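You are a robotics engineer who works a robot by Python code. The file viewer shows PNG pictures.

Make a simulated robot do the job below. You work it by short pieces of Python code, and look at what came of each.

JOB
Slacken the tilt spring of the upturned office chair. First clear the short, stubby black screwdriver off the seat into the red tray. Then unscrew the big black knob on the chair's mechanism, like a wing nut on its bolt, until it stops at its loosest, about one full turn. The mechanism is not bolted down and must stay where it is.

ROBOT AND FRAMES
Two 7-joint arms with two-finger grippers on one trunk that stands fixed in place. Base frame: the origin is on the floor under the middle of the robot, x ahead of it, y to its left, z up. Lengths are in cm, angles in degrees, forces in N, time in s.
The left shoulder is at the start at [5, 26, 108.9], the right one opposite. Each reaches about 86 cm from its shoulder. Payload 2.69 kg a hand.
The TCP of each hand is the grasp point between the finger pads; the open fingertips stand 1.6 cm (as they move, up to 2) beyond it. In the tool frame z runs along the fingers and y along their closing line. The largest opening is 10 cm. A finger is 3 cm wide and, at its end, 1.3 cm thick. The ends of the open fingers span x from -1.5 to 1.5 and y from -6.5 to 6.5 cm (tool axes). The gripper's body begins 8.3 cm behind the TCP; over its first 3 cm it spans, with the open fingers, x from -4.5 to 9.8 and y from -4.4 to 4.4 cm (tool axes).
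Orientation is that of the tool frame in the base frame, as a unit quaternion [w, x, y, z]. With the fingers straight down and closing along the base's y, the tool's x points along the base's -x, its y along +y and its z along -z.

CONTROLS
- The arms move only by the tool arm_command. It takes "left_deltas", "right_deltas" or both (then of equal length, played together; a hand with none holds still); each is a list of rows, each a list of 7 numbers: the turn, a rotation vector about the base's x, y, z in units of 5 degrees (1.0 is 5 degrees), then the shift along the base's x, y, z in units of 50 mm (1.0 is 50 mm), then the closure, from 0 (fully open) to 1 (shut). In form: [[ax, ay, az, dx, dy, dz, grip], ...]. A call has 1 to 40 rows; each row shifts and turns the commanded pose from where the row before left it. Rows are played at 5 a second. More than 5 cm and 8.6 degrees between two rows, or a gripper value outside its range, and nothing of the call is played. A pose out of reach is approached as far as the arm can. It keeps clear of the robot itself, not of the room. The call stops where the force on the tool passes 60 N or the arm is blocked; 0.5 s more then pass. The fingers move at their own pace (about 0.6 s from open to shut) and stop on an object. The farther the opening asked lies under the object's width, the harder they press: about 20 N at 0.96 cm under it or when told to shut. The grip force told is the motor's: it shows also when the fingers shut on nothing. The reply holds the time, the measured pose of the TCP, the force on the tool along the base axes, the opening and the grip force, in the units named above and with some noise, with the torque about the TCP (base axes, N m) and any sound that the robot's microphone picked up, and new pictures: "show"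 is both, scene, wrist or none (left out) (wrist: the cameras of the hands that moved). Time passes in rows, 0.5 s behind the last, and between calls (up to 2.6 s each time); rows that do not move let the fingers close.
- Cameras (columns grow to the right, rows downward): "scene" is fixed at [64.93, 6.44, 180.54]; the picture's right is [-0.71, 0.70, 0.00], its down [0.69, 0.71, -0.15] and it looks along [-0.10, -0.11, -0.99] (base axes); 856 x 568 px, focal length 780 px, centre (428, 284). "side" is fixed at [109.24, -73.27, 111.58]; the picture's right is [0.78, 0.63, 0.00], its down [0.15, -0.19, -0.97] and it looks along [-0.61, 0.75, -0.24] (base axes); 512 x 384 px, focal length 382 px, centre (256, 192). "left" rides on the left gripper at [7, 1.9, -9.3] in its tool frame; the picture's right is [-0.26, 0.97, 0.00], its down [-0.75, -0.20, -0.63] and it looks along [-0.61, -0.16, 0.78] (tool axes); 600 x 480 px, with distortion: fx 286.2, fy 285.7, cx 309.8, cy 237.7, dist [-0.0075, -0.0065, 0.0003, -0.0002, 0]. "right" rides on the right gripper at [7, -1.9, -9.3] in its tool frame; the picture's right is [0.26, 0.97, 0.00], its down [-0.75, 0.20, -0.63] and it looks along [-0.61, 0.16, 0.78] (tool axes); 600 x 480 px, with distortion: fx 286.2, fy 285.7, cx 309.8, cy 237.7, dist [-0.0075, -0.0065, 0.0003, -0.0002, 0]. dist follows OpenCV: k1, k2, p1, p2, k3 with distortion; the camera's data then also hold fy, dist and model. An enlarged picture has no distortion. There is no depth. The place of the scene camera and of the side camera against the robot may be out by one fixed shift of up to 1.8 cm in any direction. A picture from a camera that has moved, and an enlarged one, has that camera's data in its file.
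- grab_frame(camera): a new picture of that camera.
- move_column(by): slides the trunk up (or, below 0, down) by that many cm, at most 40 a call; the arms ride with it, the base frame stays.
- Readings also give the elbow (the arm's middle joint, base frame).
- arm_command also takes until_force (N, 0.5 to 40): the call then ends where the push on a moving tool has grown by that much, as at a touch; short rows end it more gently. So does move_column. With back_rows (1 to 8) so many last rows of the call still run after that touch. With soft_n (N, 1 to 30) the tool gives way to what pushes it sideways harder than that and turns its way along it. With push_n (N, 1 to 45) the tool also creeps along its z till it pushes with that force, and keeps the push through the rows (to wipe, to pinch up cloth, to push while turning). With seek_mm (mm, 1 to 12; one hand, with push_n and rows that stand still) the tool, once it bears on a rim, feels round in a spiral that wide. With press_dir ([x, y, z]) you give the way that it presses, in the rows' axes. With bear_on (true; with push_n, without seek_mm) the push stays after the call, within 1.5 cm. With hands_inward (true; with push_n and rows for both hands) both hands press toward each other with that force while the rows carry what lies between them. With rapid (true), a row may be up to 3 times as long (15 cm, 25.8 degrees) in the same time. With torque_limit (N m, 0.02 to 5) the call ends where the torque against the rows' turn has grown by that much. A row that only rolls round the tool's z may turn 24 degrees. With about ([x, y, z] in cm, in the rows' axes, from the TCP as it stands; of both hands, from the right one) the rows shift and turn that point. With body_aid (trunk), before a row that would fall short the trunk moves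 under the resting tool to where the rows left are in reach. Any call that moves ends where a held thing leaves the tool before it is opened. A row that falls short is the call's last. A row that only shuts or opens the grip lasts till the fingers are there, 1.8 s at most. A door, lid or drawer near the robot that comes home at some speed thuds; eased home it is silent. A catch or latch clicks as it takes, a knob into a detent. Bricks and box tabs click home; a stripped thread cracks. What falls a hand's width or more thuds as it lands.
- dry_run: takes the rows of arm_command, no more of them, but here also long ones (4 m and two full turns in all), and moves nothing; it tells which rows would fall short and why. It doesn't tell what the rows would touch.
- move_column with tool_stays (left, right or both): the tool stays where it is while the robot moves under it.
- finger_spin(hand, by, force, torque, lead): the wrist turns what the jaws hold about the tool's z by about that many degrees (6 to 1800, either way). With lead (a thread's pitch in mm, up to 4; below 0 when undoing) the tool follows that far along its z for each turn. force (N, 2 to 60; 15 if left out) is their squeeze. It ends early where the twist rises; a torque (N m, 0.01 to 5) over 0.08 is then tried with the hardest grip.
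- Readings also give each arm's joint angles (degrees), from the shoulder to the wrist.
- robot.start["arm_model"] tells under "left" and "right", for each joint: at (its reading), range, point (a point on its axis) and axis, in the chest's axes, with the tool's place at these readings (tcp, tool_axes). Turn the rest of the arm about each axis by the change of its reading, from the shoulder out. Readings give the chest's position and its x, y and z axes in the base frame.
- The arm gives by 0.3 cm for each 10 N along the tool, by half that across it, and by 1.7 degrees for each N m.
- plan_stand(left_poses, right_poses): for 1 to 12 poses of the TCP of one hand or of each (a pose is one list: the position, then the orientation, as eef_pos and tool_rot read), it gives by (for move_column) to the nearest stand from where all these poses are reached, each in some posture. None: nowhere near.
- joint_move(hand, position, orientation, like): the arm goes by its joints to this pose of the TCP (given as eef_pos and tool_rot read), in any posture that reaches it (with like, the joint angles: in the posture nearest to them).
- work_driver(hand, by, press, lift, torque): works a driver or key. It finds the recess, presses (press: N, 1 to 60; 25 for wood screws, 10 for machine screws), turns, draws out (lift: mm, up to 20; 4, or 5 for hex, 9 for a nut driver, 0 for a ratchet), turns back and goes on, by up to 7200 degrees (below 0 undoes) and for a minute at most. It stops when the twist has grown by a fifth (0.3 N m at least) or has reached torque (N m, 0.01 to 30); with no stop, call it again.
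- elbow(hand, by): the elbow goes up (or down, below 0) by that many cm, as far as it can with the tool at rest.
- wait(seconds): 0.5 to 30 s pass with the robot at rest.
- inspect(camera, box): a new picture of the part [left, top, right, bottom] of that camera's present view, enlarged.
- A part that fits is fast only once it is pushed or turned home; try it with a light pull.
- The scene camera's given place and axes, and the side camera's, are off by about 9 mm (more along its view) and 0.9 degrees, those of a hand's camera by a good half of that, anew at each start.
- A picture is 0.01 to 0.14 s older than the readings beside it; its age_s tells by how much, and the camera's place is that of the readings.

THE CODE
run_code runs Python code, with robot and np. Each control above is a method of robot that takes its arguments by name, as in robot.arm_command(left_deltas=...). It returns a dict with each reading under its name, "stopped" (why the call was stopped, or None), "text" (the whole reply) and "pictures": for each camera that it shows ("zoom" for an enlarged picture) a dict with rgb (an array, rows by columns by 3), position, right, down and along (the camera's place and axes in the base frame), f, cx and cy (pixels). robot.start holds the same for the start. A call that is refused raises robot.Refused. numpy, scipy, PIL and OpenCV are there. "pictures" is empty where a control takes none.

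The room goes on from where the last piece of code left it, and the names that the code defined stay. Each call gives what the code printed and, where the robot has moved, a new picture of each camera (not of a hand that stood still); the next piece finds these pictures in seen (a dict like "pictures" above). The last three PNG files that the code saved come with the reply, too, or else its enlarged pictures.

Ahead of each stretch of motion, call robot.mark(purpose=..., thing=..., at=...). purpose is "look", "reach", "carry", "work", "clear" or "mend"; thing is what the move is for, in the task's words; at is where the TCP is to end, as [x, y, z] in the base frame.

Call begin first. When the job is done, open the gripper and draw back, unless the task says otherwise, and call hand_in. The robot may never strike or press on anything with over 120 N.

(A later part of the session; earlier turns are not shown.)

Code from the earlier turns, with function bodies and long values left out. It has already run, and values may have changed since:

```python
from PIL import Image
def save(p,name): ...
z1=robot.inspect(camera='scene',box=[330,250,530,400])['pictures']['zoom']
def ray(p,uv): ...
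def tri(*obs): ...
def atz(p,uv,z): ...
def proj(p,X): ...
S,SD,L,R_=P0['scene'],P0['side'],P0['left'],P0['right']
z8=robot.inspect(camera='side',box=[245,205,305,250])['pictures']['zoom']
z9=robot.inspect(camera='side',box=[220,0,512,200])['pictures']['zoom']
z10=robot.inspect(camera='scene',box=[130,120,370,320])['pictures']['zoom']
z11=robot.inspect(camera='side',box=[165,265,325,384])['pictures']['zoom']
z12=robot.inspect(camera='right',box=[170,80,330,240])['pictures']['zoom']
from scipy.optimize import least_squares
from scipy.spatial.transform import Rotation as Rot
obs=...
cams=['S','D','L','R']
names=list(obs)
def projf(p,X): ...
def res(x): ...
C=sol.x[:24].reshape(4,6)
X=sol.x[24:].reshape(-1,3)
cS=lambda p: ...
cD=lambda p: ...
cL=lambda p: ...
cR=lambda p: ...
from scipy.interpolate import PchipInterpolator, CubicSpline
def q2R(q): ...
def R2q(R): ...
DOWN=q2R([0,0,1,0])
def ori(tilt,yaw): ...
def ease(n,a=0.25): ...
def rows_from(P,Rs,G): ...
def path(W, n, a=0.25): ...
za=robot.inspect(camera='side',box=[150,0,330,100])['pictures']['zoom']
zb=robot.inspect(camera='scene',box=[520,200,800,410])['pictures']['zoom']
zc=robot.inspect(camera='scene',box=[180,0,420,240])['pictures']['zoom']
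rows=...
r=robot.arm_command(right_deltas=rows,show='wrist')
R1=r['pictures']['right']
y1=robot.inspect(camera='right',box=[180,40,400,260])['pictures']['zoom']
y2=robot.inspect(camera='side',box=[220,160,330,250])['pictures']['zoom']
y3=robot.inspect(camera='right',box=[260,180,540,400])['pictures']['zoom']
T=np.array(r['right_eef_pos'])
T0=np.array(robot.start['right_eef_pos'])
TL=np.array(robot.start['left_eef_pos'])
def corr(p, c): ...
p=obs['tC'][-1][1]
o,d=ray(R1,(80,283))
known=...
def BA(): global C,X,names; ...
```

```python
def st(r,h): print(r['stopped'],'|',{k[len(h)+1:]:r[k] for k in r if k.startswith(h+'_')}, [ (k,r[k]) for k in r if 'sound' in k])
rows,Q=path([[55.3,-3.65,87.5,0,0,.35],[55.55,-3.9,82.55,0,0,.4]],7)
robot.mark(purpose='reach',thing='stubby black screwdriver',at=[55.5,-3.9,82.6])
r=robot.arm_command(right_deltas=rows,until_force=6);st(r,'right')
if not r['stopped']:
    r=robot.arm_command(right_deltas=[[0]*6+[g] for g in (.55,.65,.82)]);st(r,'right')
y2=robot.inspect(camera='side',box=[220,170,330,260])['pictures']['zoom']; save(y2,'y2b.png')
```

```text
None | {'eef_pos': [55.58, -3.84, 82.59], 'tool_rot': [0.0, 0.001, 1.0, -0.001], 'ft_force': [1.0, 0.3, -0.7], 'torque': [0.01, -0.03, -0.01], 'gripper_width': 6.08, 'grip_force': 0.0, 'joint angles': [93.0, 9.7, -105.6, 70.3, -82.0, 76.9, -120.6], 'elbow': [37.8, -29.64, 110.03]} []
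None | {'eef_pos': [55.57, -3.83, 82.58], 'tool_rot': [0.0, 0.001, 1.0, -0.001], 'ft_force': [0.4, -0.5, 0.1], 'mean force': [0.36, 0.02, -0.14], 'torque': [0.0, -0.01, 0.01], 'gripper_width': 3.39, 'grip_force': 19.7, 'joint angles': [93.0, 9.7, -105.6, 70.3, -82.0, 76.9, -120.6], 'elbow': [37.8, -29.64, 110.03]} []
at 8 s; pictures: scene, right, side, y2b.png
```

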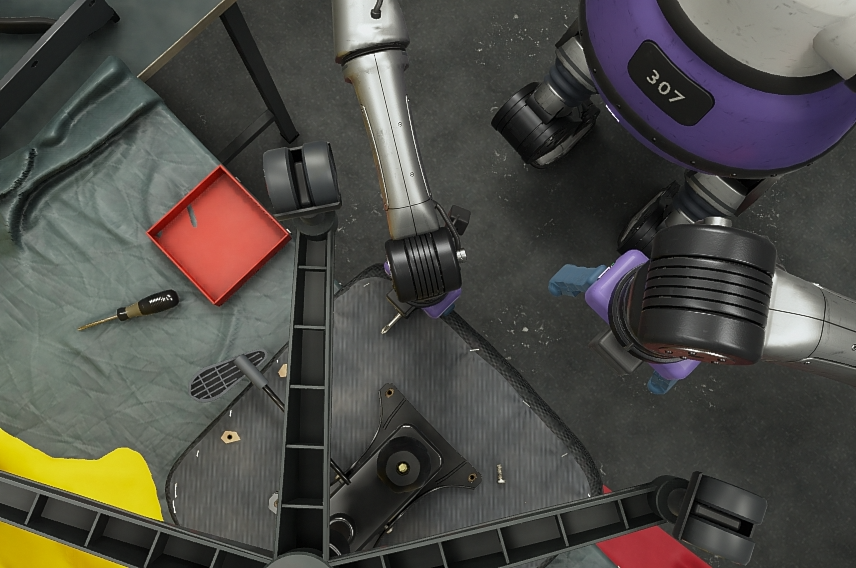

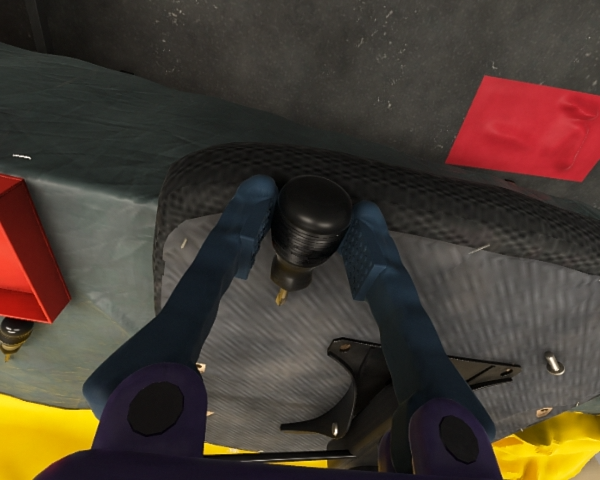

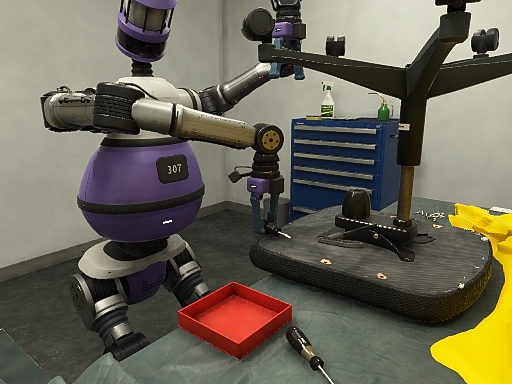

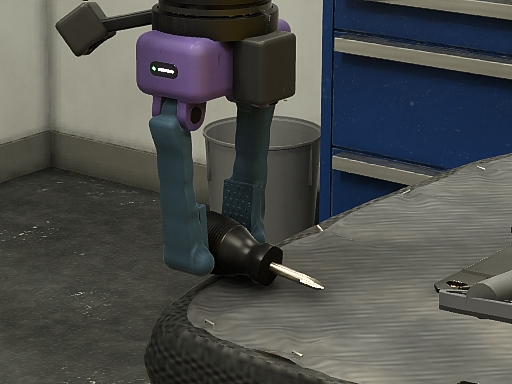

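```python
g=.82
rows,Q=path([[55.55,-3.9,82.55,0,0,g],[55.7,-5,85.3,0,0,g],[59.5,-15,86.3,0,0,g],[65.3,-27.3,84,0,0,g],[66.5,-30,80.6,0,0,g],[66.5,-30,78.4,0,0,g]],16)
rows2=[[0,0,0,0,0,-0.25/5,g]]*9
d=robot.dry_run(right_deltas=rows+rows2);print(d['text'])
print(tri((cD(z11),(219,97)),(cR(z12),(397,118))), tri((cD(z11),(405,178)),(cS(z10),(340,530))))
if 'every row is in reach' in d:
    robot.mark(purpose='carry',thing='stubby black screwdriver into the red tray',at=[66.5,-30,77.0])
    r=robot.arm_command(right_deltas=rows);st(r,'right')
    if not r['stopped']:
        r=robot.arm_command(right_deltas=rows2,until_force=2.5);st(r,'right')
y2=robot.inspect(camera='side',box=[165,250,325,370])['pictures']['zoom']; save(y2,'y2b.png')
```

```text
every row is in reach
(array([ 62.83, -23.54,  74.86]), [0.0, 0.0]) (array([ 76.32, -23.23,  74.49]), [0.01, 0.01])
None | {'eef_pos': [66.56, -30.07, 78.41], 'tool_rot': [0.0, 0.001, 1.0, -0.001], 'ft_force': [-0.3, 0.4, -0.2], 'torque': [0.02, -0.01, 0.02], 'gripper_width': 3.39, 'grip_force': 20.3, 'joint angles': [85.5, 22.9, -104.3, 40.1, -80.4, 76.6, -163.2], 'elbow': [36.13, -37.17, 106.07]} []
stopped in row 8 (right hand): the force on the tool changed by as much as was asked; the commanded pose now lies on the row's line, as far along as the tool got | {'eef_pos': [66.44, -29.99, 76.95], 'tool_rot': [0.0, 0.001, 1.0, -0.001], 'ft_force': [-0.1, 0.2, 0.8], 'torque': [-0.03, 0.01, 0.02], 'gripper_width': 3.39, 'grip_force': 20.0, 'joint angles': [84.0, 22.0, -104.2, 38.4, -80.6, 75.5, -163.9], 'elbow': [36.23, -36.67, 105.2]} []
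at 13 s; pictures: scene, right, side, y2b.png
```

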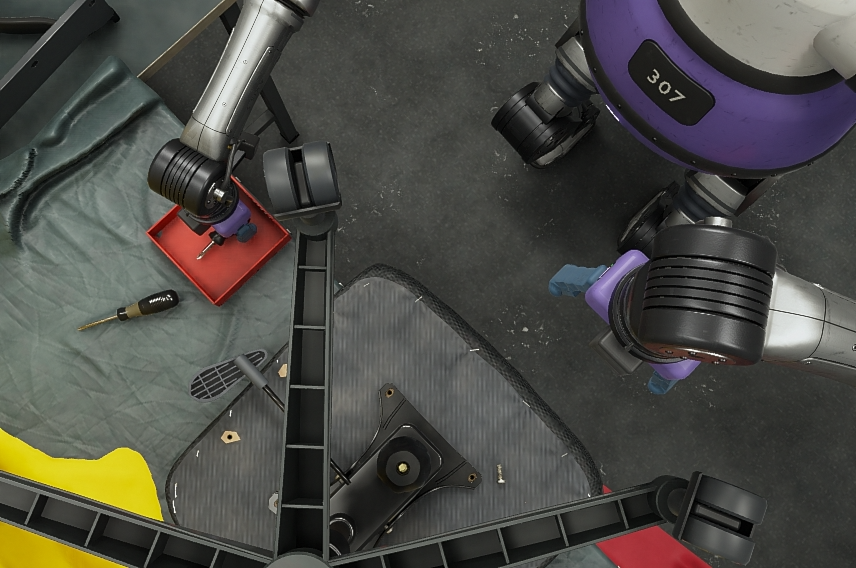

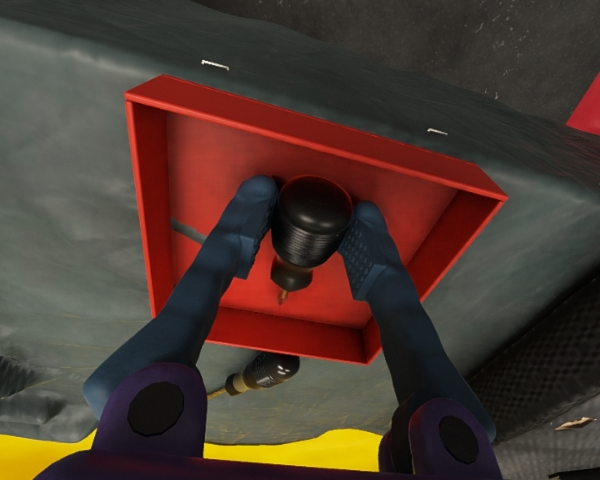

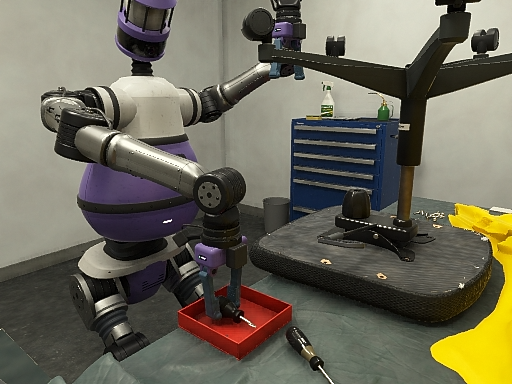

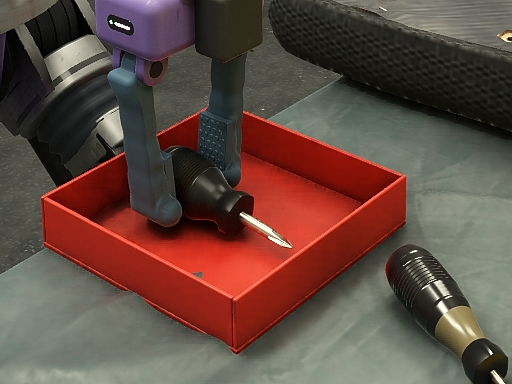

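```python
rows,Q=path([[66.45,-30,76.95,0,0,.45],[66.3,-30,81.5,0,0,.42],[62,-30,88,0,0,.15],[52,-30,92,0,0,0]],11)
rows=[[0]*6+[g] for g in (.64,.55,.45)]+rows
robot.mark(purpose='clear',thing='stubby black screwdriver',at=[52,-30,92])
r=robot.arm_command(right_deltas=rows,show='wrist');st(r,'right');R2=r['pictures']['right']
y2=robot.inspect(camera='side',box=[165,250,325,370])['pictures']['zoom']; save(y2,'y2b.png')
k0=robot.inspect(camera='scene',box=[350,415,460,510])['pictures']['zoom']
def bright(p,name,gam=0.5): Image.fromarray((255*(np.array(p['rgb'])/255.)**gam).astype(np.uint8)).save(name)
bright(k0,'k0.png')
k1=robot.inspect(camera='side',box=[315,175,400,239])['pictures']['zoom'];bright(k1,'k1.png',0.6)
```

```text
None | {'eef_pos': [52.05, -30.1, 91.83], 'tool_rot': [0.005, 0.001, 1.0, -0.001], 'ft_force': [0.5, 0.8, -0.2], 'torque': [0.01, 0.0, -0.01], 'gripper_width': 9.84, 'grip_force': 0.1, 'joint angles': [104.7, 50.3, -104.2, 94.4, -81.3, 86.3, -137.2], 'elbow': [27.11, -50.23, 114.0]} []
at 17 s; pictures: scene, right, side, y2b.png, k0.png, k1.png
```

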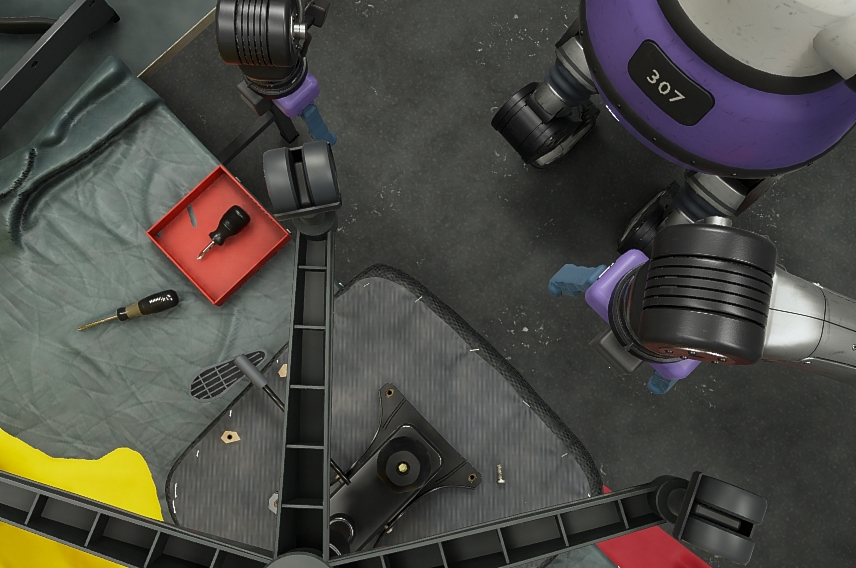

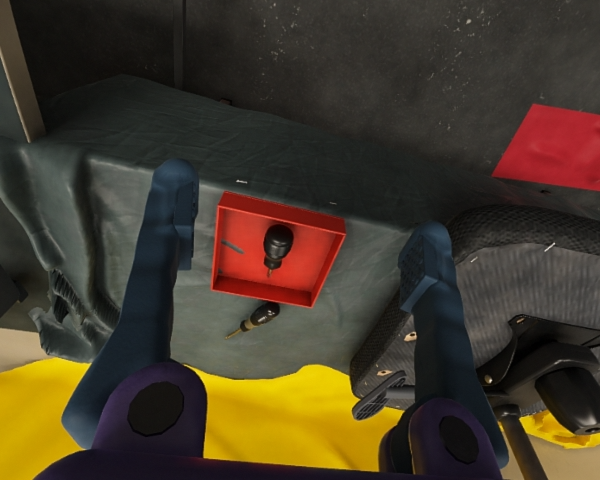

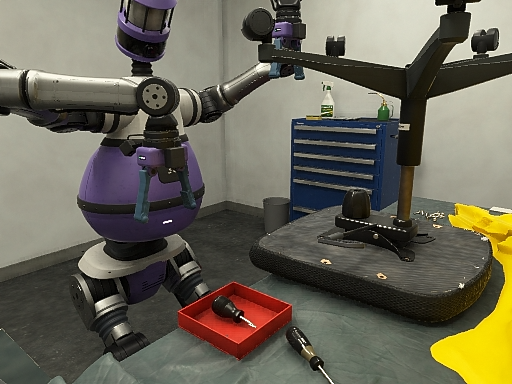

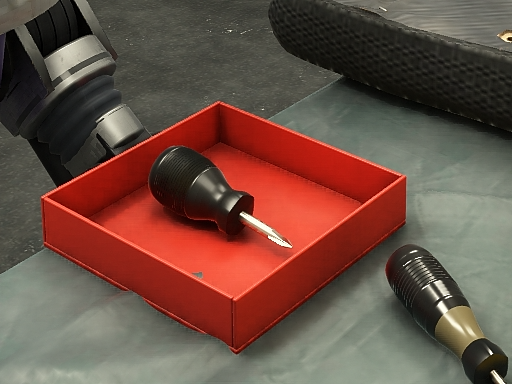

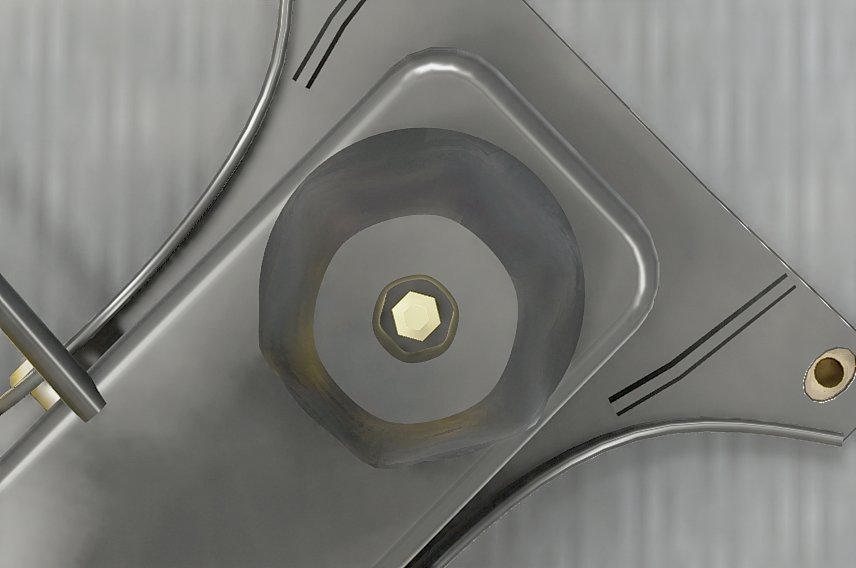

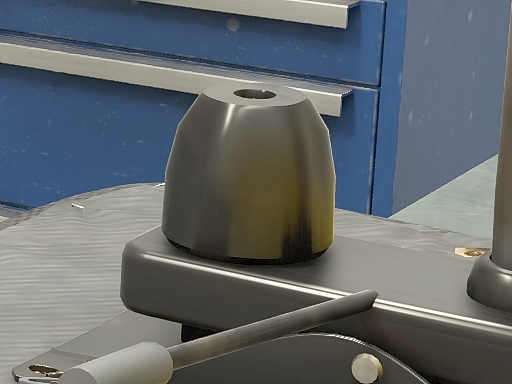

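```python
K=np.array([72.3,9.77,87.6])
hub=np.array([83.05,9.8]);c1=tri((cS(z10),(614,290)),(cD(z9),(81,78)))[0];c2=tri((cS(S),(672,497)),(cD(z9),(200,99)))[0]
w1=tri((cS(z10),(575,170)),(cD(z9),(66,42)))[0];w2=tri((cS(S),(725,517)),(cD(z9),(202,80)))[0]
print(c1,c2,w1,w2)
u=c1[:2]-hub;u/=np.linalg.norm(u);n=np.array([u[1],-u[0],0])
for uv in [(315,172),(240,148),(170,120),(95,109)]:
    o,d=ray(cD(z9),uv);t=((np.r_[hub,0]-o)@n)/(d@n);Y=o+t*d;print('leg underside',np.linalg.norm(Y[:2]-hub).round(1),Y[2].round(1))
print('rod end',tri((cS(k0),(97,411)),(cD(k1),(374,298))))
print('housing corner',tri((cS(k0),(440,66)),(cD(k1),(132,240))))
def segd(P,A,B):
    t=np.clip((P-A)@(B-A)/((B-A)@(B-A)),0,1);return np.linalg.norm(P-A-t*(B-A))
caps=[(np.r_[hub,113],np.r_[c1[:2],121],2.6),(np.r_[hub,113],np.r_[c2[:2],121],2.6),(w1,w1+.01,4),(w2,w2+.01,4),(np.r_[hub,85],np.r_[hub,115],2.6)]
def clear(q):
    Rm=ori(*q[3:5]);T=np.array(q[:3]);Wc=T+Rm.apply([0,0,-20.5])
    E=np.array([35,36,109+0.45*(Wc[2]-101)])
    sp=[(Wc,5.3),(T+Rm.apply([0,0,-15]),4.5),(T+Rm.apply([0,0,-10]),5.3),(T+Rm.apply([8,2,-10]),2.6)]+[(Wc+(E-Wc)*t,4) for t in(.2,.4,.6,.8,1)]
    return min(segd(P,A,B)-r1-r2 for P,r1 in sp for A,B,r2 in caps)
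Y0=-58
pre=K+ori(45,Y0).apply([0,0,-5.5]);print(pre)
rowsA,Q=path([[49.64,13.03,118.35,0,0,0],[50.5,12.5,105,8,-10,0],[57,12.5,95,25,-30,0],[65.5,13.6,92.8,40,-50,0],[*pre,45,Y0,0]],20)
for q in Q: print(q.round(1),round(clear(q),1))
stroke=[[0,0,1,0,0,0,0]]
dn=list((K-pre)/5)
d=robot.dry_run(left_deltas=rowsA+[[0,0,0,*dn,0]]+[[0,0,2,0,0,0,0]]*11+[[0,0,-6,0,0,0,0]]*4);print(d['text'])
print([round(clear([*K,45,y]),1) for y in range(-70,50,10)])
```

```text
[ 61.04 -10.03 122.14] [ 57.09  24.08 122.73] [ 60.01 -11.88 125.8 ] [ 55.88  26.7  125.81]
leg underside 2.6 111.9
leg underside 11.7 114.6
leg underside 19.9 117.7
leg underside 28.5 118.9
rod end (array([78.76,  6.76, 84.42]), [0.04, 0.04])
housing corner (array([68.86,  6.74, 84.78]), [0.02, 0.02])
[70.23909772 13.06813308 91.4890873 ]
[ 49.6  13.  118.4   0.    0.    0. ] 5.9
[ 49.6  13.  118.    0.1  -0.1   0. ] 5.9
[ 49.6  13.  117.    0.4  -0.6   0. ] 5.9
[ 49.7  12.9 115.3   1.   -1.4   0. ] 5.9
[ 49.8  12.8 113.1   2.1  -2.7   0. ] 5.8
[ 49.9  12.6 110.3   3.7  -4.7   0. ] 5.6
[ 50.2  12.5 107.5   5.8  -7.3   0. ] 5.8
[ 50.5  12.5 104.9   8.1 -10.1   0. ] 6.2
[ 51.2  12.5 102.3  11.  -13.5   0. ] 6.6
[ 52.5  12.5  99.8  14.5 -17.6   0. ] 6.0
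[ 54.   12.5  97.6  18.4 -22.    0. ] 5.6
[ 55.8  12.5  95.8  22.3 -26.7   0. ] 5.2
[ 57.5  12.5  94.8  26.1 -31.4   0. ] 4.8
[ 59.5  12.8  94.1  30.1 -36.5   0. ] 4.1
[ 61.7  13.2  93.6  34.2 -41.8   0. ] 3.7
[ 64.   13.5  93.2  37.9 -47.    0. ] 3.8
[ 66.2  13.6  92.6  40.8 -51.3   0. ] 4.4
[ 67.9  13.4  92.1  42.8 -54.3   0. ] 5.0
[ 69.2  13.2  91.8  44.1 -56.4   0. ] 5.6
[ 70.   13.1  91.6  44.8 -57.6   0. ] 5.9
[ 70.2  13.1  91.5  45.  -58.    0. ] 6.0
left hand would fall short: row 15, 16, 17, 18, 19, 20, 21, 22, 23, 36 (row 15: joint 7 at its end (1 is at the shoulder); short by 1.4 cm and 4.0 degrees; another posture of the arm reaches the last pose; with body_aid the robot looks for a place from which the rows are in reach)
[np.float64(6.8), np.float64(7.6), np.float64(8.3), np.float64(8.9), np.float64(9.3), np.float64(9.7), np.float64(9.9), np.float64(9.9), np.float64(9.9), np.float64(9.7), np.float64(9.3), np.float64(8.9)]
at 17 s; pictures: scene, side
```

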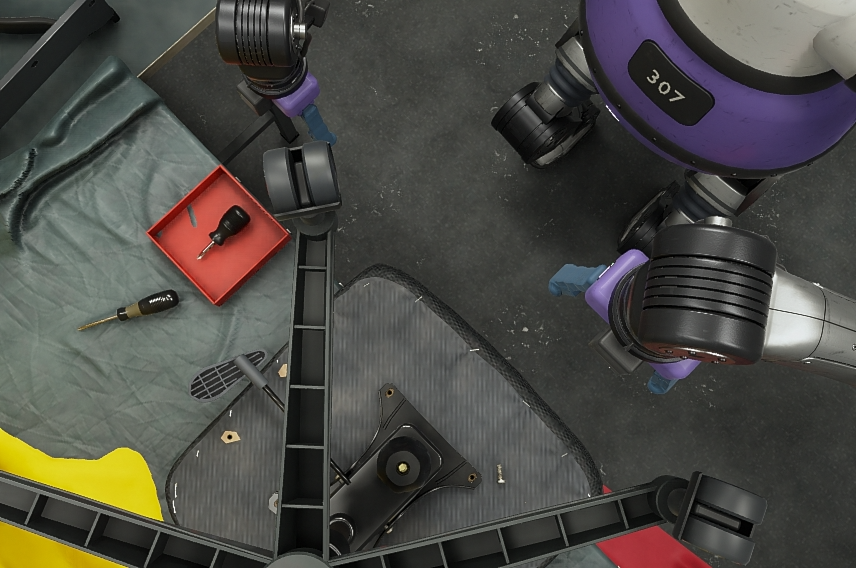

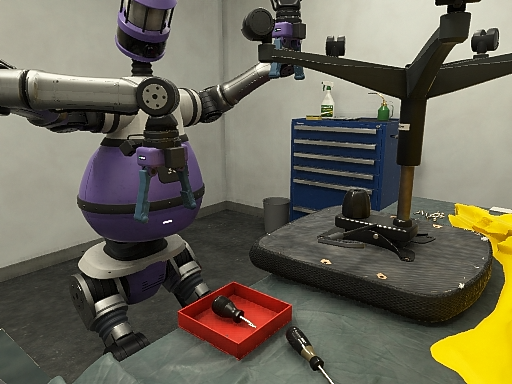

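```python
FLIP=Rot.from_euler('z',180,degrees=True)
def ori2(tilt,yaw): return ori(tilt,yaw)*FLIP
def clear2(T,Rm):
    T=np.array(T);Wc=T+Rm.apply([0,0,-20.5])
    E=np.array([35,36,109+0.45*(Wc[2]-101)])
    sp=[(Wc,5.3),(T+Rm.apply([0,0,-15]),4.5),(T+Rm.apply([0,0,-10]),5.3),(T+Rm.apply([8,2,-10]),2.6)]+[(Wc+(E-Wc)*t,4) for t in(.2,.4,.6,.8,1)]
    return min(segd(P,A,B)-r1-r2 for P,r1 in sp for A,B,r2 in caps)
def path2(W,Ra,Rb,n,a=.25):
    # W rows: x,y,z,progress of turn,grip
    W=np.array(W,float);d=np.linalg.norm(np.diff(W[:,:3],axis=0),axis=1)+1e-6
    Q=PchipInterpolator(np.r_[0,np.cumsum(d)]/d.sum(),W)(ease(n,a));rv=(Rb*Ra.inv()).as_rotvec()
    Rs=[Rot.from_rotvec(rv*q[3])*Ra for q in Q]
    return rows_from(Q[:,:3],Rs,Q[:,4]),Q,Rs
Y0=-58;TILT=45
RK=ori2(TILT,Y0);print(np.degrees((RK*DOWN.inv()).as_rotvec()))
pre=K+RK.apply([0,0,-4.5]);print(pre)
rowsA,Q,Rs=path2([[49.64,13.03,118.35,0,0],[51,10.5,105,.3,0],[58,9.5,96,.6,0],[66,11.8,93,.87,0],[*pre,1,0]],DOWN,RK,24)
for q,Rm in zip(Q,Rs): print(q.round(1),(q[:3]+Rm.apply([0,0,-20.5])).round(1),round(clear2(q[:3],Rm),1))
print(np.linalg.norm(np.array(rowsA)[:,:3],axis=1).max()*5)
dn=list((K-pre)/5)
d=robot.dry_run(left_deltas=rowsA+[[0,0,0,*dn,0]]+[[0,0,2,0,0,0,0]]*11+[[0,0,-6,0,0,0,0]]*4);print(d['text'])
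print([round(float(clear2(K,ori2(45,y))),1) for y in range(-70,50,10)])
```

```text
[-47.4610174   26.30807154 114.5810319 ]
[70.61380723 12.46847252 90.78198052]
[ 49.6  13.  118.4   0.    0. ] [ 49.6  13.  138.8] 5.9
[ 49.6  13.  118.2   0.    0. ] [ 49.7  13.  138.7] 5.9
[ 49.6  12.9 117.6   0.    0. ] [ 49.8  13.1 138.1] 5.8
[ 49.7  12.6 116.6   0.    0. ] [ 50.   13.2 137.1] 5.8
[ 49.7  12.4 115.3   0.1   0. ] [ 50.2  13.4 135.7] 5.7
[ 49.8  12.  113.6   0.1   0. ] [ 50.5  13.7 134. ] 4.9
[ 50.   11.6 111.6   0.1   0. ] [ 50.9  14.1 131.9] 4.2
[ 50.2  11.2 109.5   0.2   0. ] [ 51.4  14.6 129.7] 3.3
[ 50.5  10.9 107.5   0.2   0. ] [ 51.7  15.2 127.5] 2.5
[ 50.9  10.6 105.5   0.3   0. ] [ 52.1  15.8 125.3] 2.1
[ 51.4  10.3 103.6   0.3   0. ] [ 52.5  16.6 123.1] 1.2
[ 52.4  10.1 101.7   0.4   0. ] [ 53.2  17.3 120.8] -0.1
[53.8  9.8 99.8  0.4  0. ] [ 54.2  18.  118.6] -0.8
[55.4  9.6 98.1  0.5  0. ] [ 55.3  18.7 116.4] -1.0
[57.1  9.5 96.6  0.6  0. ] [ 56.4  19.5 114.5] -0.6
[58.8  9.6 95.6  0.6  0. ] [ 57.2  20.3 113. ] 0.0
[60.6 10.  94.8  0.7  0. ] [ 58.2  21.4 111.7] 0.7
[62.7 10.8 94.1  0.8  0. ] [ 59.1  22.7 110.4] 1.7
[64.7 11.5 93.5  0.8  0. ] [ 60.1  23.8 109.2] 2.8
[66.6 11.9 92.8  0.9  0. ] [ 60.9  24.3 108.1] 3.9
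[68.  12.1 92.1  0.9  0. ] [ 61.6  24.6 107.1] 4.9
[69.2 12.3 91.5  1.   0. ] [ 62.2  24.7 106.3] 5.6
[70.  12.4 91.1  1.   0. ] [ 62.6  24.7 105.7] 6.1
[70.5 12.5 90.9  1.   0. ] [ 62.8  24.8 105.4] 6.3
[70.6 12.5 90.8  1.   0. ] [ 62.9  24.8 105.3] 6.4
8.757612682408876
every row is in reach
[6.8, 7.6, 8.0, 7.9, 7.8, 7.6, 7.4, 7.1, 6.8, 6.4, 6.0, 5.6]
at 17 s; pictures: scene, side
```

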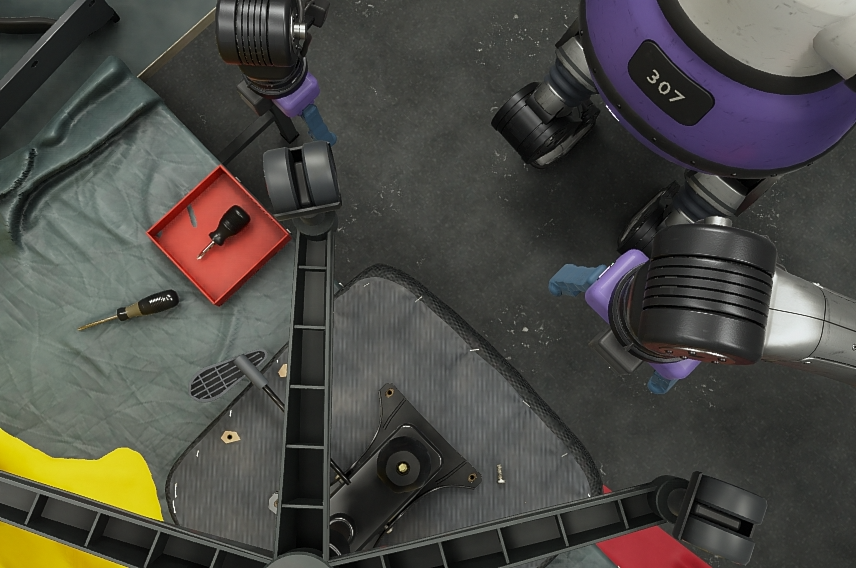

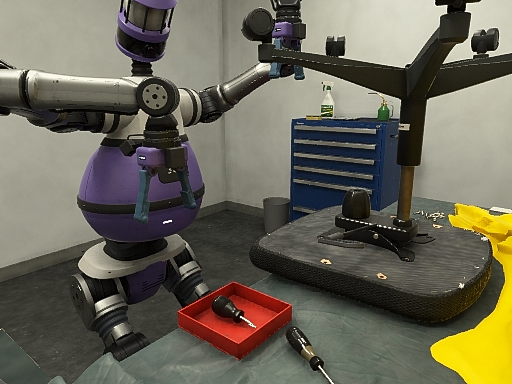

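```python
def fing(T,Rm,w=10):
    m=99
    for s in(-1,1):
        for x in(-1.5,0,1.5):
            for z in(1.7,0,-2,-4):
                for t in(0,1.5):
                    P=np.array(T)+Rm.apply([x,s*(w/2+t),z]);rr=np.linalg.norm(P[:2]-K[:2])
                    m=min(m,np.hypot(max(rr-3.3,0),max(P[2]-90.7,0)))
    return m
rowsA,Q,Rs=path2([[49.64,13.03,118.35,0,0],[48.5,9.5,105,.25,0],[52,8,95,.5,0],[60,10.5,93,.76,0],[67,13.7,92.8,.95,0],[*pre,1,0]],DOWN,RK,26)
for q,Rm in zip(Q,Rs): print(q.round(1),(q[:3]+Rm.apply([0,0,-20.5])).round(1),round(clear2(q[:3],Rm),1),round(fing(q[:3],Rm),1))
print(np.linalg.norm(np.array(rowsA)[:,:3],axis=1).max()*5)
d=robot.dry_run(left_deltas=rowsA+[[0,0,0,*dn,0]]+[[0,0,2,0,0,0,0]]*10+[[0,0,-7,0,0,0,0]]*3);print(d['text'])
```

```text
[ 49.6  13.  118.4   0.    0. ] [ 49.6  13.  138.8] 5.9 31.5
[ 49.6  13.  118.2   0.    0. ] [ 49.6  13.  138.7] 6.0 31.4
[ 49.5  12.8 117.7   0.    0. ] [ 49.6  13.  138.2] 6.0 31.1
[ 49.3  12.5 116.8   0.    0. ] [ 49.5  13.  137.3] 6.1 30.4
[ 49.1  12.2 115.6   0.    0. ] [ 49.5  12.9 136.1] 6.2 29.6
[ 48.9  11.7 114.    0.1   0. ] [ 49.4  13.  134.5] 5.8 28.4
[ 48.7  11.2 112.1   0.1   0. ] [ 49.5  13.  132.5] 5.3 27.0
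[ 48.6  10.6 109.9   0.1   0. ] [ 49.6  13.3 130.2] 4.9 25.4
[ 48.5  10.1 107.7   0.2   0. ] [ 49.6  13.6 127.8] 4.6 23.7
[ 48.5   9.6 105.5   0.2   0. ] [ 49.7  14.  125.5] 4.4 22.0
[ 48.6   9.2 103.2   0.3   0. ] [ 49.8  14.5 122.9] 4.3 20.2
[ 49.2   8.7 100.6   0.3   0. ] [ 50.2  15.  120.1] 3.5 18.0
[50.   8.3 98.1  0.4  0. ] [ 50.8  15.6 117.3] 3.3 15.7
[51.   8.1 96.1  0.4  0. ] [ 51.5  16.3 114.9] 3.5 13.6
[52.2  8.  94.9  0.5  0. ] [ 52.1  17.1 113.2] 3.6 11.7
[53.9  8.4 94.1  0.6  0. ] [ 53.1  18.5 111.9] 3.4 9.3
[56.2  9.1 93.5  0.7  0. ] [ 54.4  20.1 110.7] 3.2 6.4
[58.7 10.  93.1  0.7  0. ] [ 55.8  21.6 109.7] 3.3 3.8
[60.9 10.9 93.   0.8  0. ] [ 57.   23.  109.1] 3.6 2.1
[63.  12.1 92.9  0.9  0. ] [ 58.   24.5 108.5] 4.0 1.8
[65.2 13.3 92.9  0.9  0. ] [ 59.1  25.7 108. ] 4.6 1.9
[66.9 13.7 92.8  0.9  0. ] [ 60.1  26.1 107.7] 5.0 2.1
[68.3 13.5 92.4  1.   0. ] [ 61.1  25.9 107.1] 5.3 2.0
[69.3 13.2 91.8  1.   0. ] [ 61.9  25.5 106.4] 5.8 1.7
[70.  12.8 91.2  1.   0. ] [ 62.5  25.1 105.8] 6.2 1.7
[70.5 12.6 90.9  1.   0. ] [ 62.8  24.9 105.4] 6.4 1.7
[70.6 12.5 90.8  1.   0. ] [ 62.9  24.8 105.3] 6.4 1.8
9.280167067976578
every row is in reach
at 17 s; pictures: scene, side
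```

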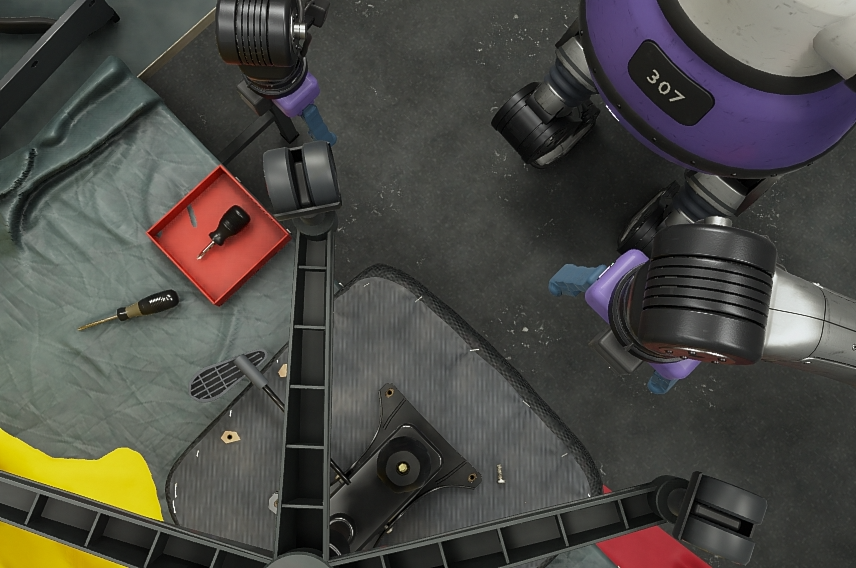

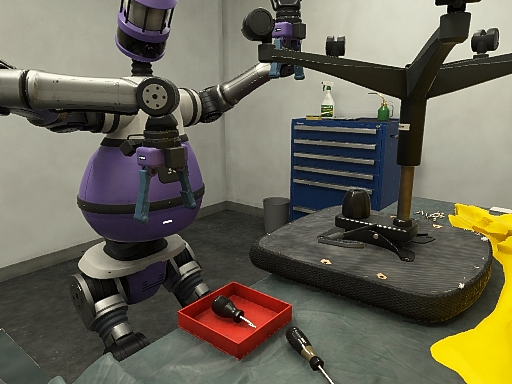

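```python
Y0=-60;RK=ori2(TILT,Y0);pre=K+RK.apply([0,0,-4.5])
rowsA,Q,Rs=path2([[49.64,13.03,118.35,0,0],[48.3,9.5,105,.27,0],[51.6,7.8,95,.52,0],[60,10.5,93.2,.76,0],[67,14,93,.95,0],[*pre,1,0]],DOWN,RK,28)
print(np.linalg.norm(np.array(rowsA)[:,:3],axis=1).max()*5,min(clear2(q[:3],Rm) for q,Rm in zip(Q,Rs)),min(fing(q[:3],Rm) for q,Rm in zip(Q,Rs)))
d=robot.dry_run(left_deltas=rowsA);print(d['text'])
if 'every row is in reach' in d:
    robot.mark(purpose='reach',thing='big black knob',at=[float(v) for v in K])
    r=robot.arm_command(left_deltas=rowsA);st(r,'left');print(pre,R2q(RK))
    L1=robot.grab_frame(camera='left')['pictures']['left']
    print(proj(L1,[72.3,9.77,90.7]))
    s1=robot.inspect(camera='side',box=[290,130,430,250])['pictures']['zoom'];save(s1,'s1.png')
```

```text
7.457732543330876 2.9951952639875636 1.6874164905533762
every row is in reach
None | {'eef_pos': [70.89, 12.59, 90.68], 'tool_rot': [0.194, 0.8, -0.462, 0.331], 'ft_force': [-1.0, 0.3, -0.4], 'torque': [0.01, -0.05, -0.01], 'gripper_width': 10.0, 'grip_force': 0.1, 'joint angles': [88.8, 27.8, -94.5, 58.4, -59.7, 47.7, -41.8], 'elbow': [35.15, 39.6, 107.99]} []
[70.70900974 12.52567596 90.78198052] [0.19134171618254492, 0.8001031451912657, -0.4619397662556433, 0.33141357403559185]
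[299.9 160.7]
at 23 s; pictures: scene, left, side, s1.png
```

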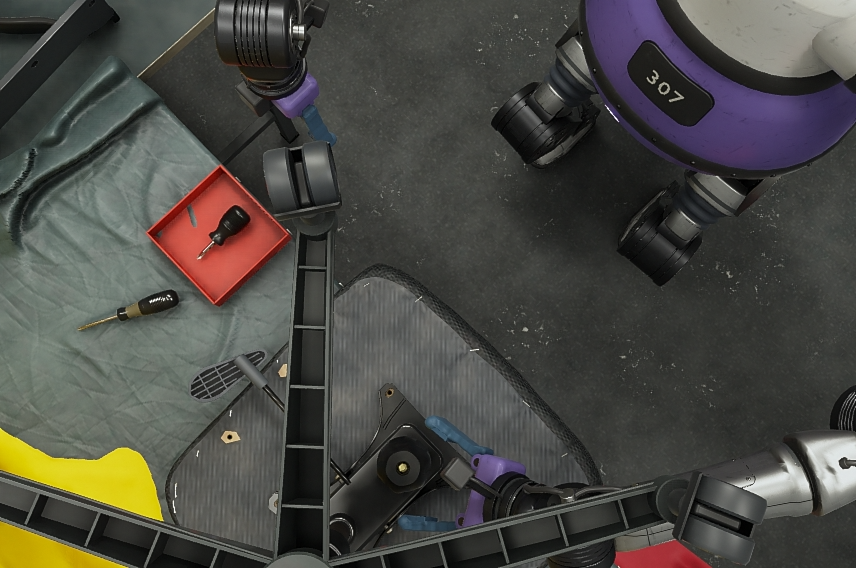

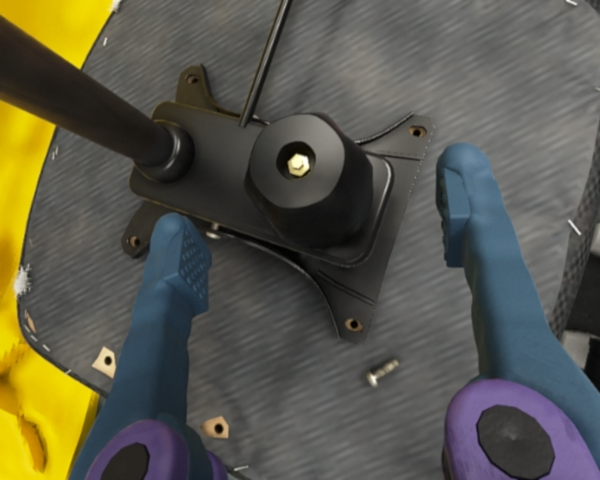

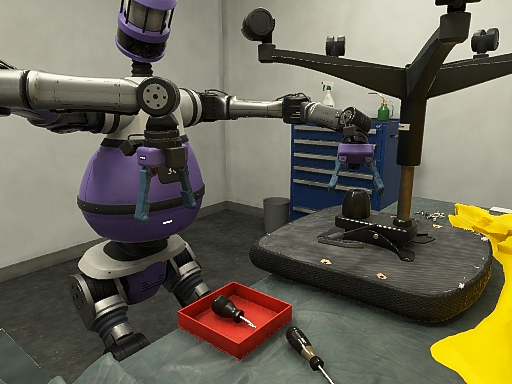

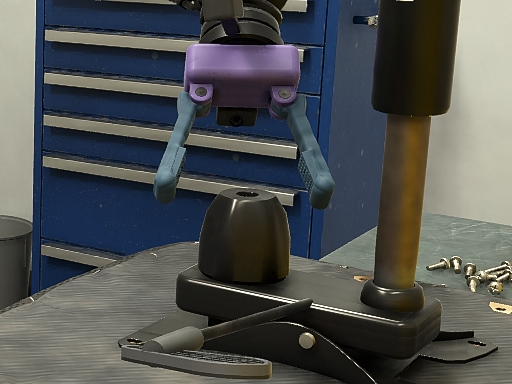

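```python
l1=robot.inspect(camera='left',box=[190,90,490,400])['pictures']['zoom'];bright(l1,'l1.png',.7)
print({a:b for a,b in l1.items() if a!='rgb'})
s2=robot.inspect(camera='scene',box=[360,400,530,550])['pictures']['zoom'];bright(s2,'s2.png',.7)
s3=robot.inspect(camera='side',box=[315,160,405,228])['pictures']['zoom'];bright(s3,'s3.png',.7)
g=robot.grab_frame(camera='left');print(g['text'])
print(np.array(L1['position'])-RK.apply([7,1.9,-9.3]))
```

```text
{'position': array([ 68.44,  13.09, 102.28]), 'right': array([-0.9288, -0.3236, -0.1802]), 'down': array([-0.3118,  0.9457, -0.0907]), 'along': array([ 0.1998, -0.0281, -0.9794]), 'f': 437.3, 'cx': 253.0, 'cy': 228.0, 'age_s': 0.033}
taken
[70.89862107 12.6315434  90.75415947]
at 23 s; pictures: l1.png, s2.png, s3.png
```

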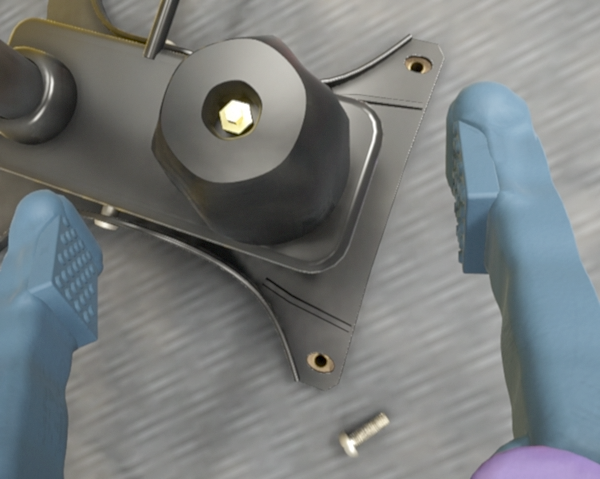

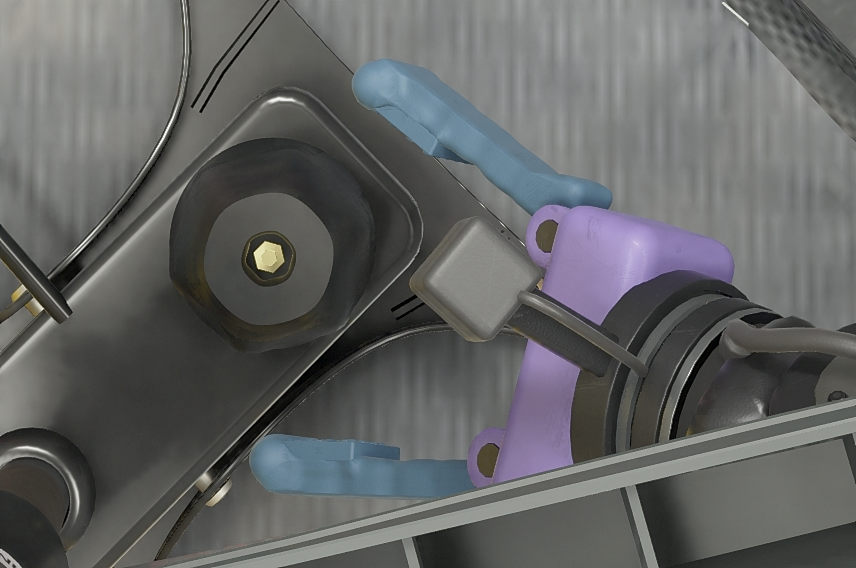

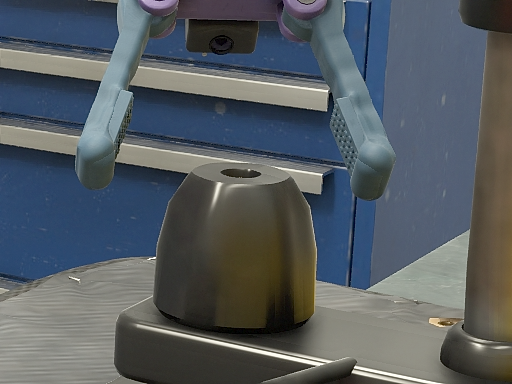

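```python
Tm=np.array([70.88,12.59,90.70]);Rm=q2R(r['left_tool_rot'])
A=tri((cS(s2),(380,85)),(cD(s3),(96,149)));B=tri((cS(s2),(277,463)),(cD(s3),(377,159)))
print(A,B,Rm.inv().apply(A[0]-Tm).round(2),Rm.inv().apply(B[0]-Tm).round(2))
A=tri((cS(s2),(547,236)),(cD(s1),(201,92)));B=tri((cS(s2),(488,461)),(cD(s1),(285,94)))
print(A,B,Rm.inv().apply(A[0]-Tm).round(2),Rm.inv().apply(B[0]-Tm).round(2))
print('ktop',tri((cS(s2),(269,258.5)),(cD(s3),(241,173))))
for n,uv in {'holeR':(418,66),'holeL':(320,362),'ktop':(232,110),'screwhead':(348,444)}.items(): obs[n].append(('L',l1,uv))
obs['ktop']+= [('S',s2,(269,258.5)),('D',s3,(241,173))]
for s,a,b in((1,(380,85),(96,149)),(-1,(277,463),(377,159))):
    Y=Tm+Rm.apply([.7,s*6.05,.8]);known+=[('S',s2,a,Y),('D',s3,b,Y)]*2
BA()
print(Rm.apply([0,1,0]))
```

```text
(array([66.26,  8.48, 91.12]), [0.02, 0.02]) (array([76.32, 14.19, 91.05]), [0.03, 0.03]) [1.17 6.06 0.62] [ 1.2  -5.51  0.67]
(array([65.8 , 14.62, 97.06]), [0.01, 0.01]) (array([71.34, 17.77, 97.03]), [0.0, 0.0]) [ 1.47  3.42 -7.52] [ 1.49 -2.95 -7.5 ]
ktop (array([72.31,  9.79, 90.7 ]), [0.0, 0.0])
46.06692124031962
[[-0.3  -0.53 -1.97 -0.33  0.35  0.54]
 [ 0.46 -0.6  -0.39  0.11 -0.55  0.39]
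 [-0.01  0.04  0.8   0.01  0.09  0.48]
 [ 0.31 -0.02 -0.38 -0.05 -0.26 -0.57]]
holeR [67.71  2.45 79.95]
holeL [67.78 17.6  79.8 ]
tip [63.01 -3.71 80.62]
neck [59.49 -3.69 81.03]
ktop [72.4  10.01 90.46]
staple [59.95 -9.95 79.8 ]
staple2 [55.92  6.27 79.84]
screwhead [65.54 20.56 80.18]
tA [ 62.47 -36.82  76.93]
tB [ 62.44 -22.97  76.93]
tC [ 76.22 -23.02  76.94]
tD [ 76.21 -36.86  76.96]
[-0.86707221 -0.49816168  0.00455308]
at 23 s; pictures: none, as the robot has not moved
```

```python
K=np.array([72.45,10.0,87.1])
rows,Q,Rs=path2([[*Tm,0,0],[*K,1,.2]],Rm,RK,7)
robot.mark(purpose='reach',thing='big black knob',at=[float(v) for v in K])
r=robot.arm_command(left_deltas=rows,until_force=5);st(r,'left')
def look():
    global l2,s2,s3
    l2=robot.inspect(camera='left',box=[130,60,490,400])['pictures']['zoom'];bright(l2,'l2.png',.7)
    s2=robot.inspect(camera='scene',box=[330,380,500,530])['pictures']['zoom'];bright(s2,'s2.png',.7)
    s3=robot.inspect(camera='side',box=[310,170,410,245])['pictures']['zoom'];bright(s3,'s3.png',.7)
look()
```

```text
None | {'eef_pos': [72.2, 9.95, 87.15], 'tool_rot': [0.19, 0.801, -0.46, 0.333], 'ft_force': [-0.7, 0.1, -0.4], 'torque': [-0.06, -0.01, -0.03], 'gripper_width': 8.08, 'grip_force': 0.1, 'joint angles': [85.0, 21.6, -94.0, 50.8, -60.0, 45.7, -44.4], 'elbow': [36.28, 36.43, 105.66]} []
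at 25 s; pictures: scene, left, side, l2.png, s2.png, s3.png
```

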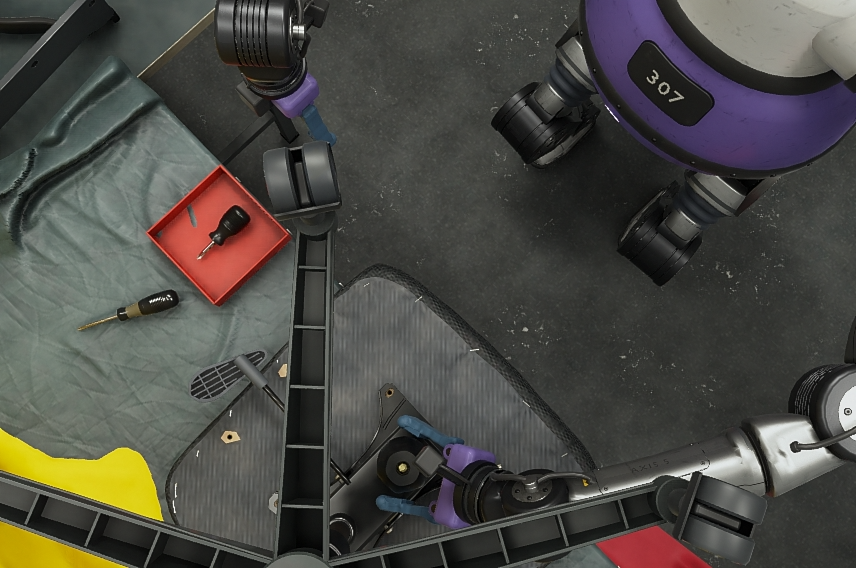

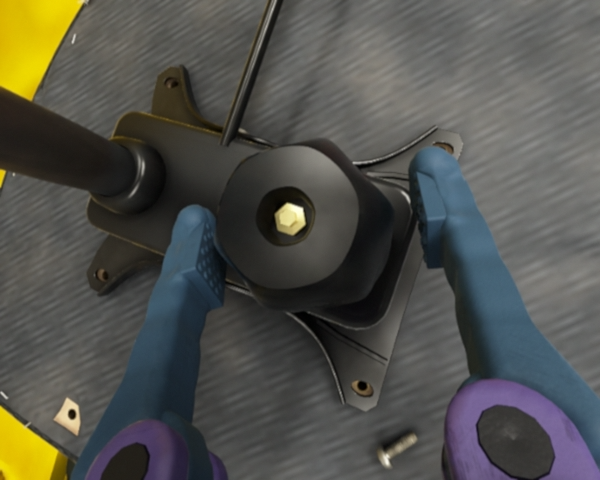

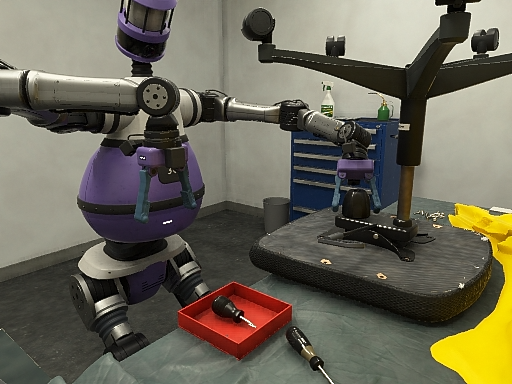

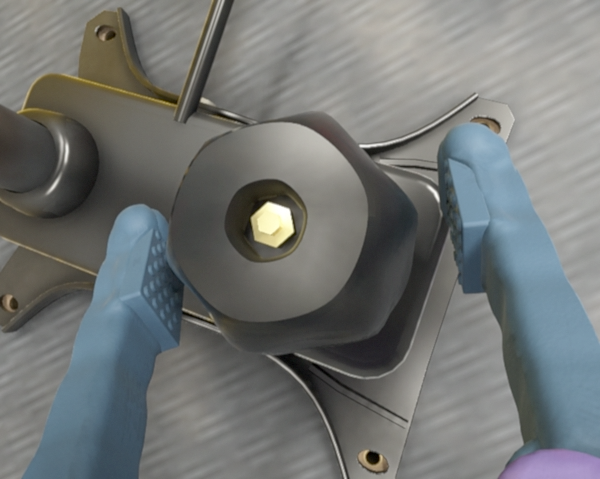

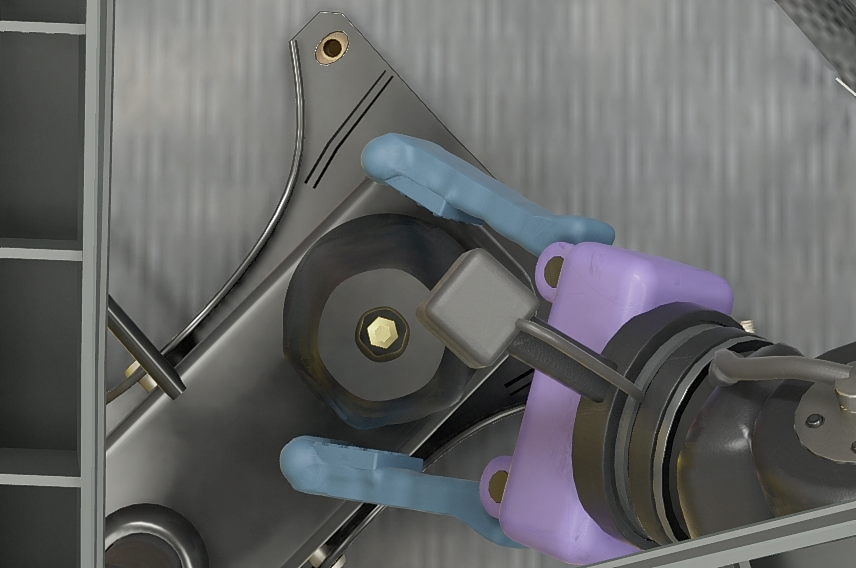

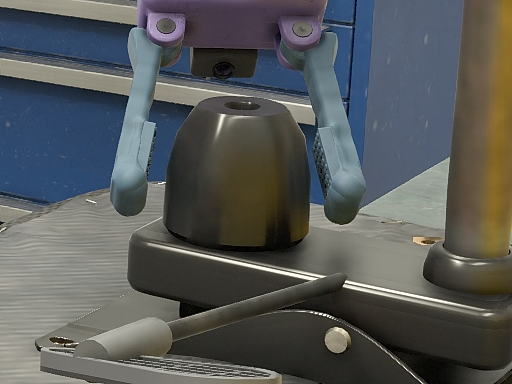

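```python
Tm=np.array(r['left_eef_pos']);Rm=q2R(r['left_tool_rot'])
A=tri((cS(s2),(386,158)),(cD(s3),(129,178)));B=tri((cS(s2),(305,463)),(cD(s3),(348,186)))
print(A,B,Rm.inv().apply(A[0]-Tm).round(2),Rm.inv().apply(B[0]-Tm).round(2))
kt=tri((cS(s2),(382.5,334.5)),(cD(s3),(241.5,106)));print(kt)
mid=(A[0]+B[0])/2;fw=np.array([.5,-.866,0]);ty=RK.apply([0,1,0])
print('tips ahead of axis',(mid-kt[0])@fw,'lateral',(mid-kt[0])@ty)
print('left cam',tri((cL(l1),(232,110)),(cL(l2),(266,220))),atz(cL(l2),(266,220),90.46), proj(cL(l2),K))
print(np.array(l2['position'])-RK.apply([7,1.9,-9.3]), np.array(seen['left']['position'])-RK.apply([7,1.9,-9.3]))
print(np.degrees((Rm*RK.inv()).as_rotvec()))
```

```text
(array([68.71,  6.34, 87.16]), [0.03, 0.03]) (array([77.17, 11.26, 87.14]), [0.01, 0.01]) [0.97 4.83 0.95] [ 0.96 -4.95  0.99]
(array([72.39, 10.02, 90.44]), [0.02, 0.02])
tips ahead of axis 1.3315199999999976 lateral 0.1336860279185606
left cam (array([72.69,  9.71, 89.56]), [0.0, 0.0]) [72.4   9.78 90.46] [293.7 246.3]
[72.30862107  9.8315434  87.27415947] [72.30862107  9.8315434  87.27415947]
[-0.01496208 -0.1398698   0.31103181]
at 25 s; pictures: none, as the robot has not moved
```

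```python
robot.mark(purpose='reach',thing='big black knob',at=[72.4,10.0,87.1])
rows=[[0,0,-.03,.055/5,.035/5,-.01,.26],[0,0,-.03,.055/5,.035/5,-.01,.31]]+[[0]*6+[g] for g in(.35,.39,.39,.39)]
r=robot.arm_command(left_deltas=rows);st(r,'left')
```

```text
None | {'eef_pos': [72.44, 10.03, 87.03], 'tool_rot': [0.191, 0.799, -0.464, 0.332], 'ft_force': [0.4, -0.1, -0.8], 'mean force': [-0.38, 0.24, 0.25], 'torque': [0.0, 0.0, -0.02], 'gripper_width': 6.6, 'grip_force': 9.0, 'joint angles': [84.7, 21.2, -93.5, 49.6, -59.6, 46.4, -45.8], 'elbow': [36.38, 36.04, 105.68]} []
at 27 s; pictures: scene, left, side
```

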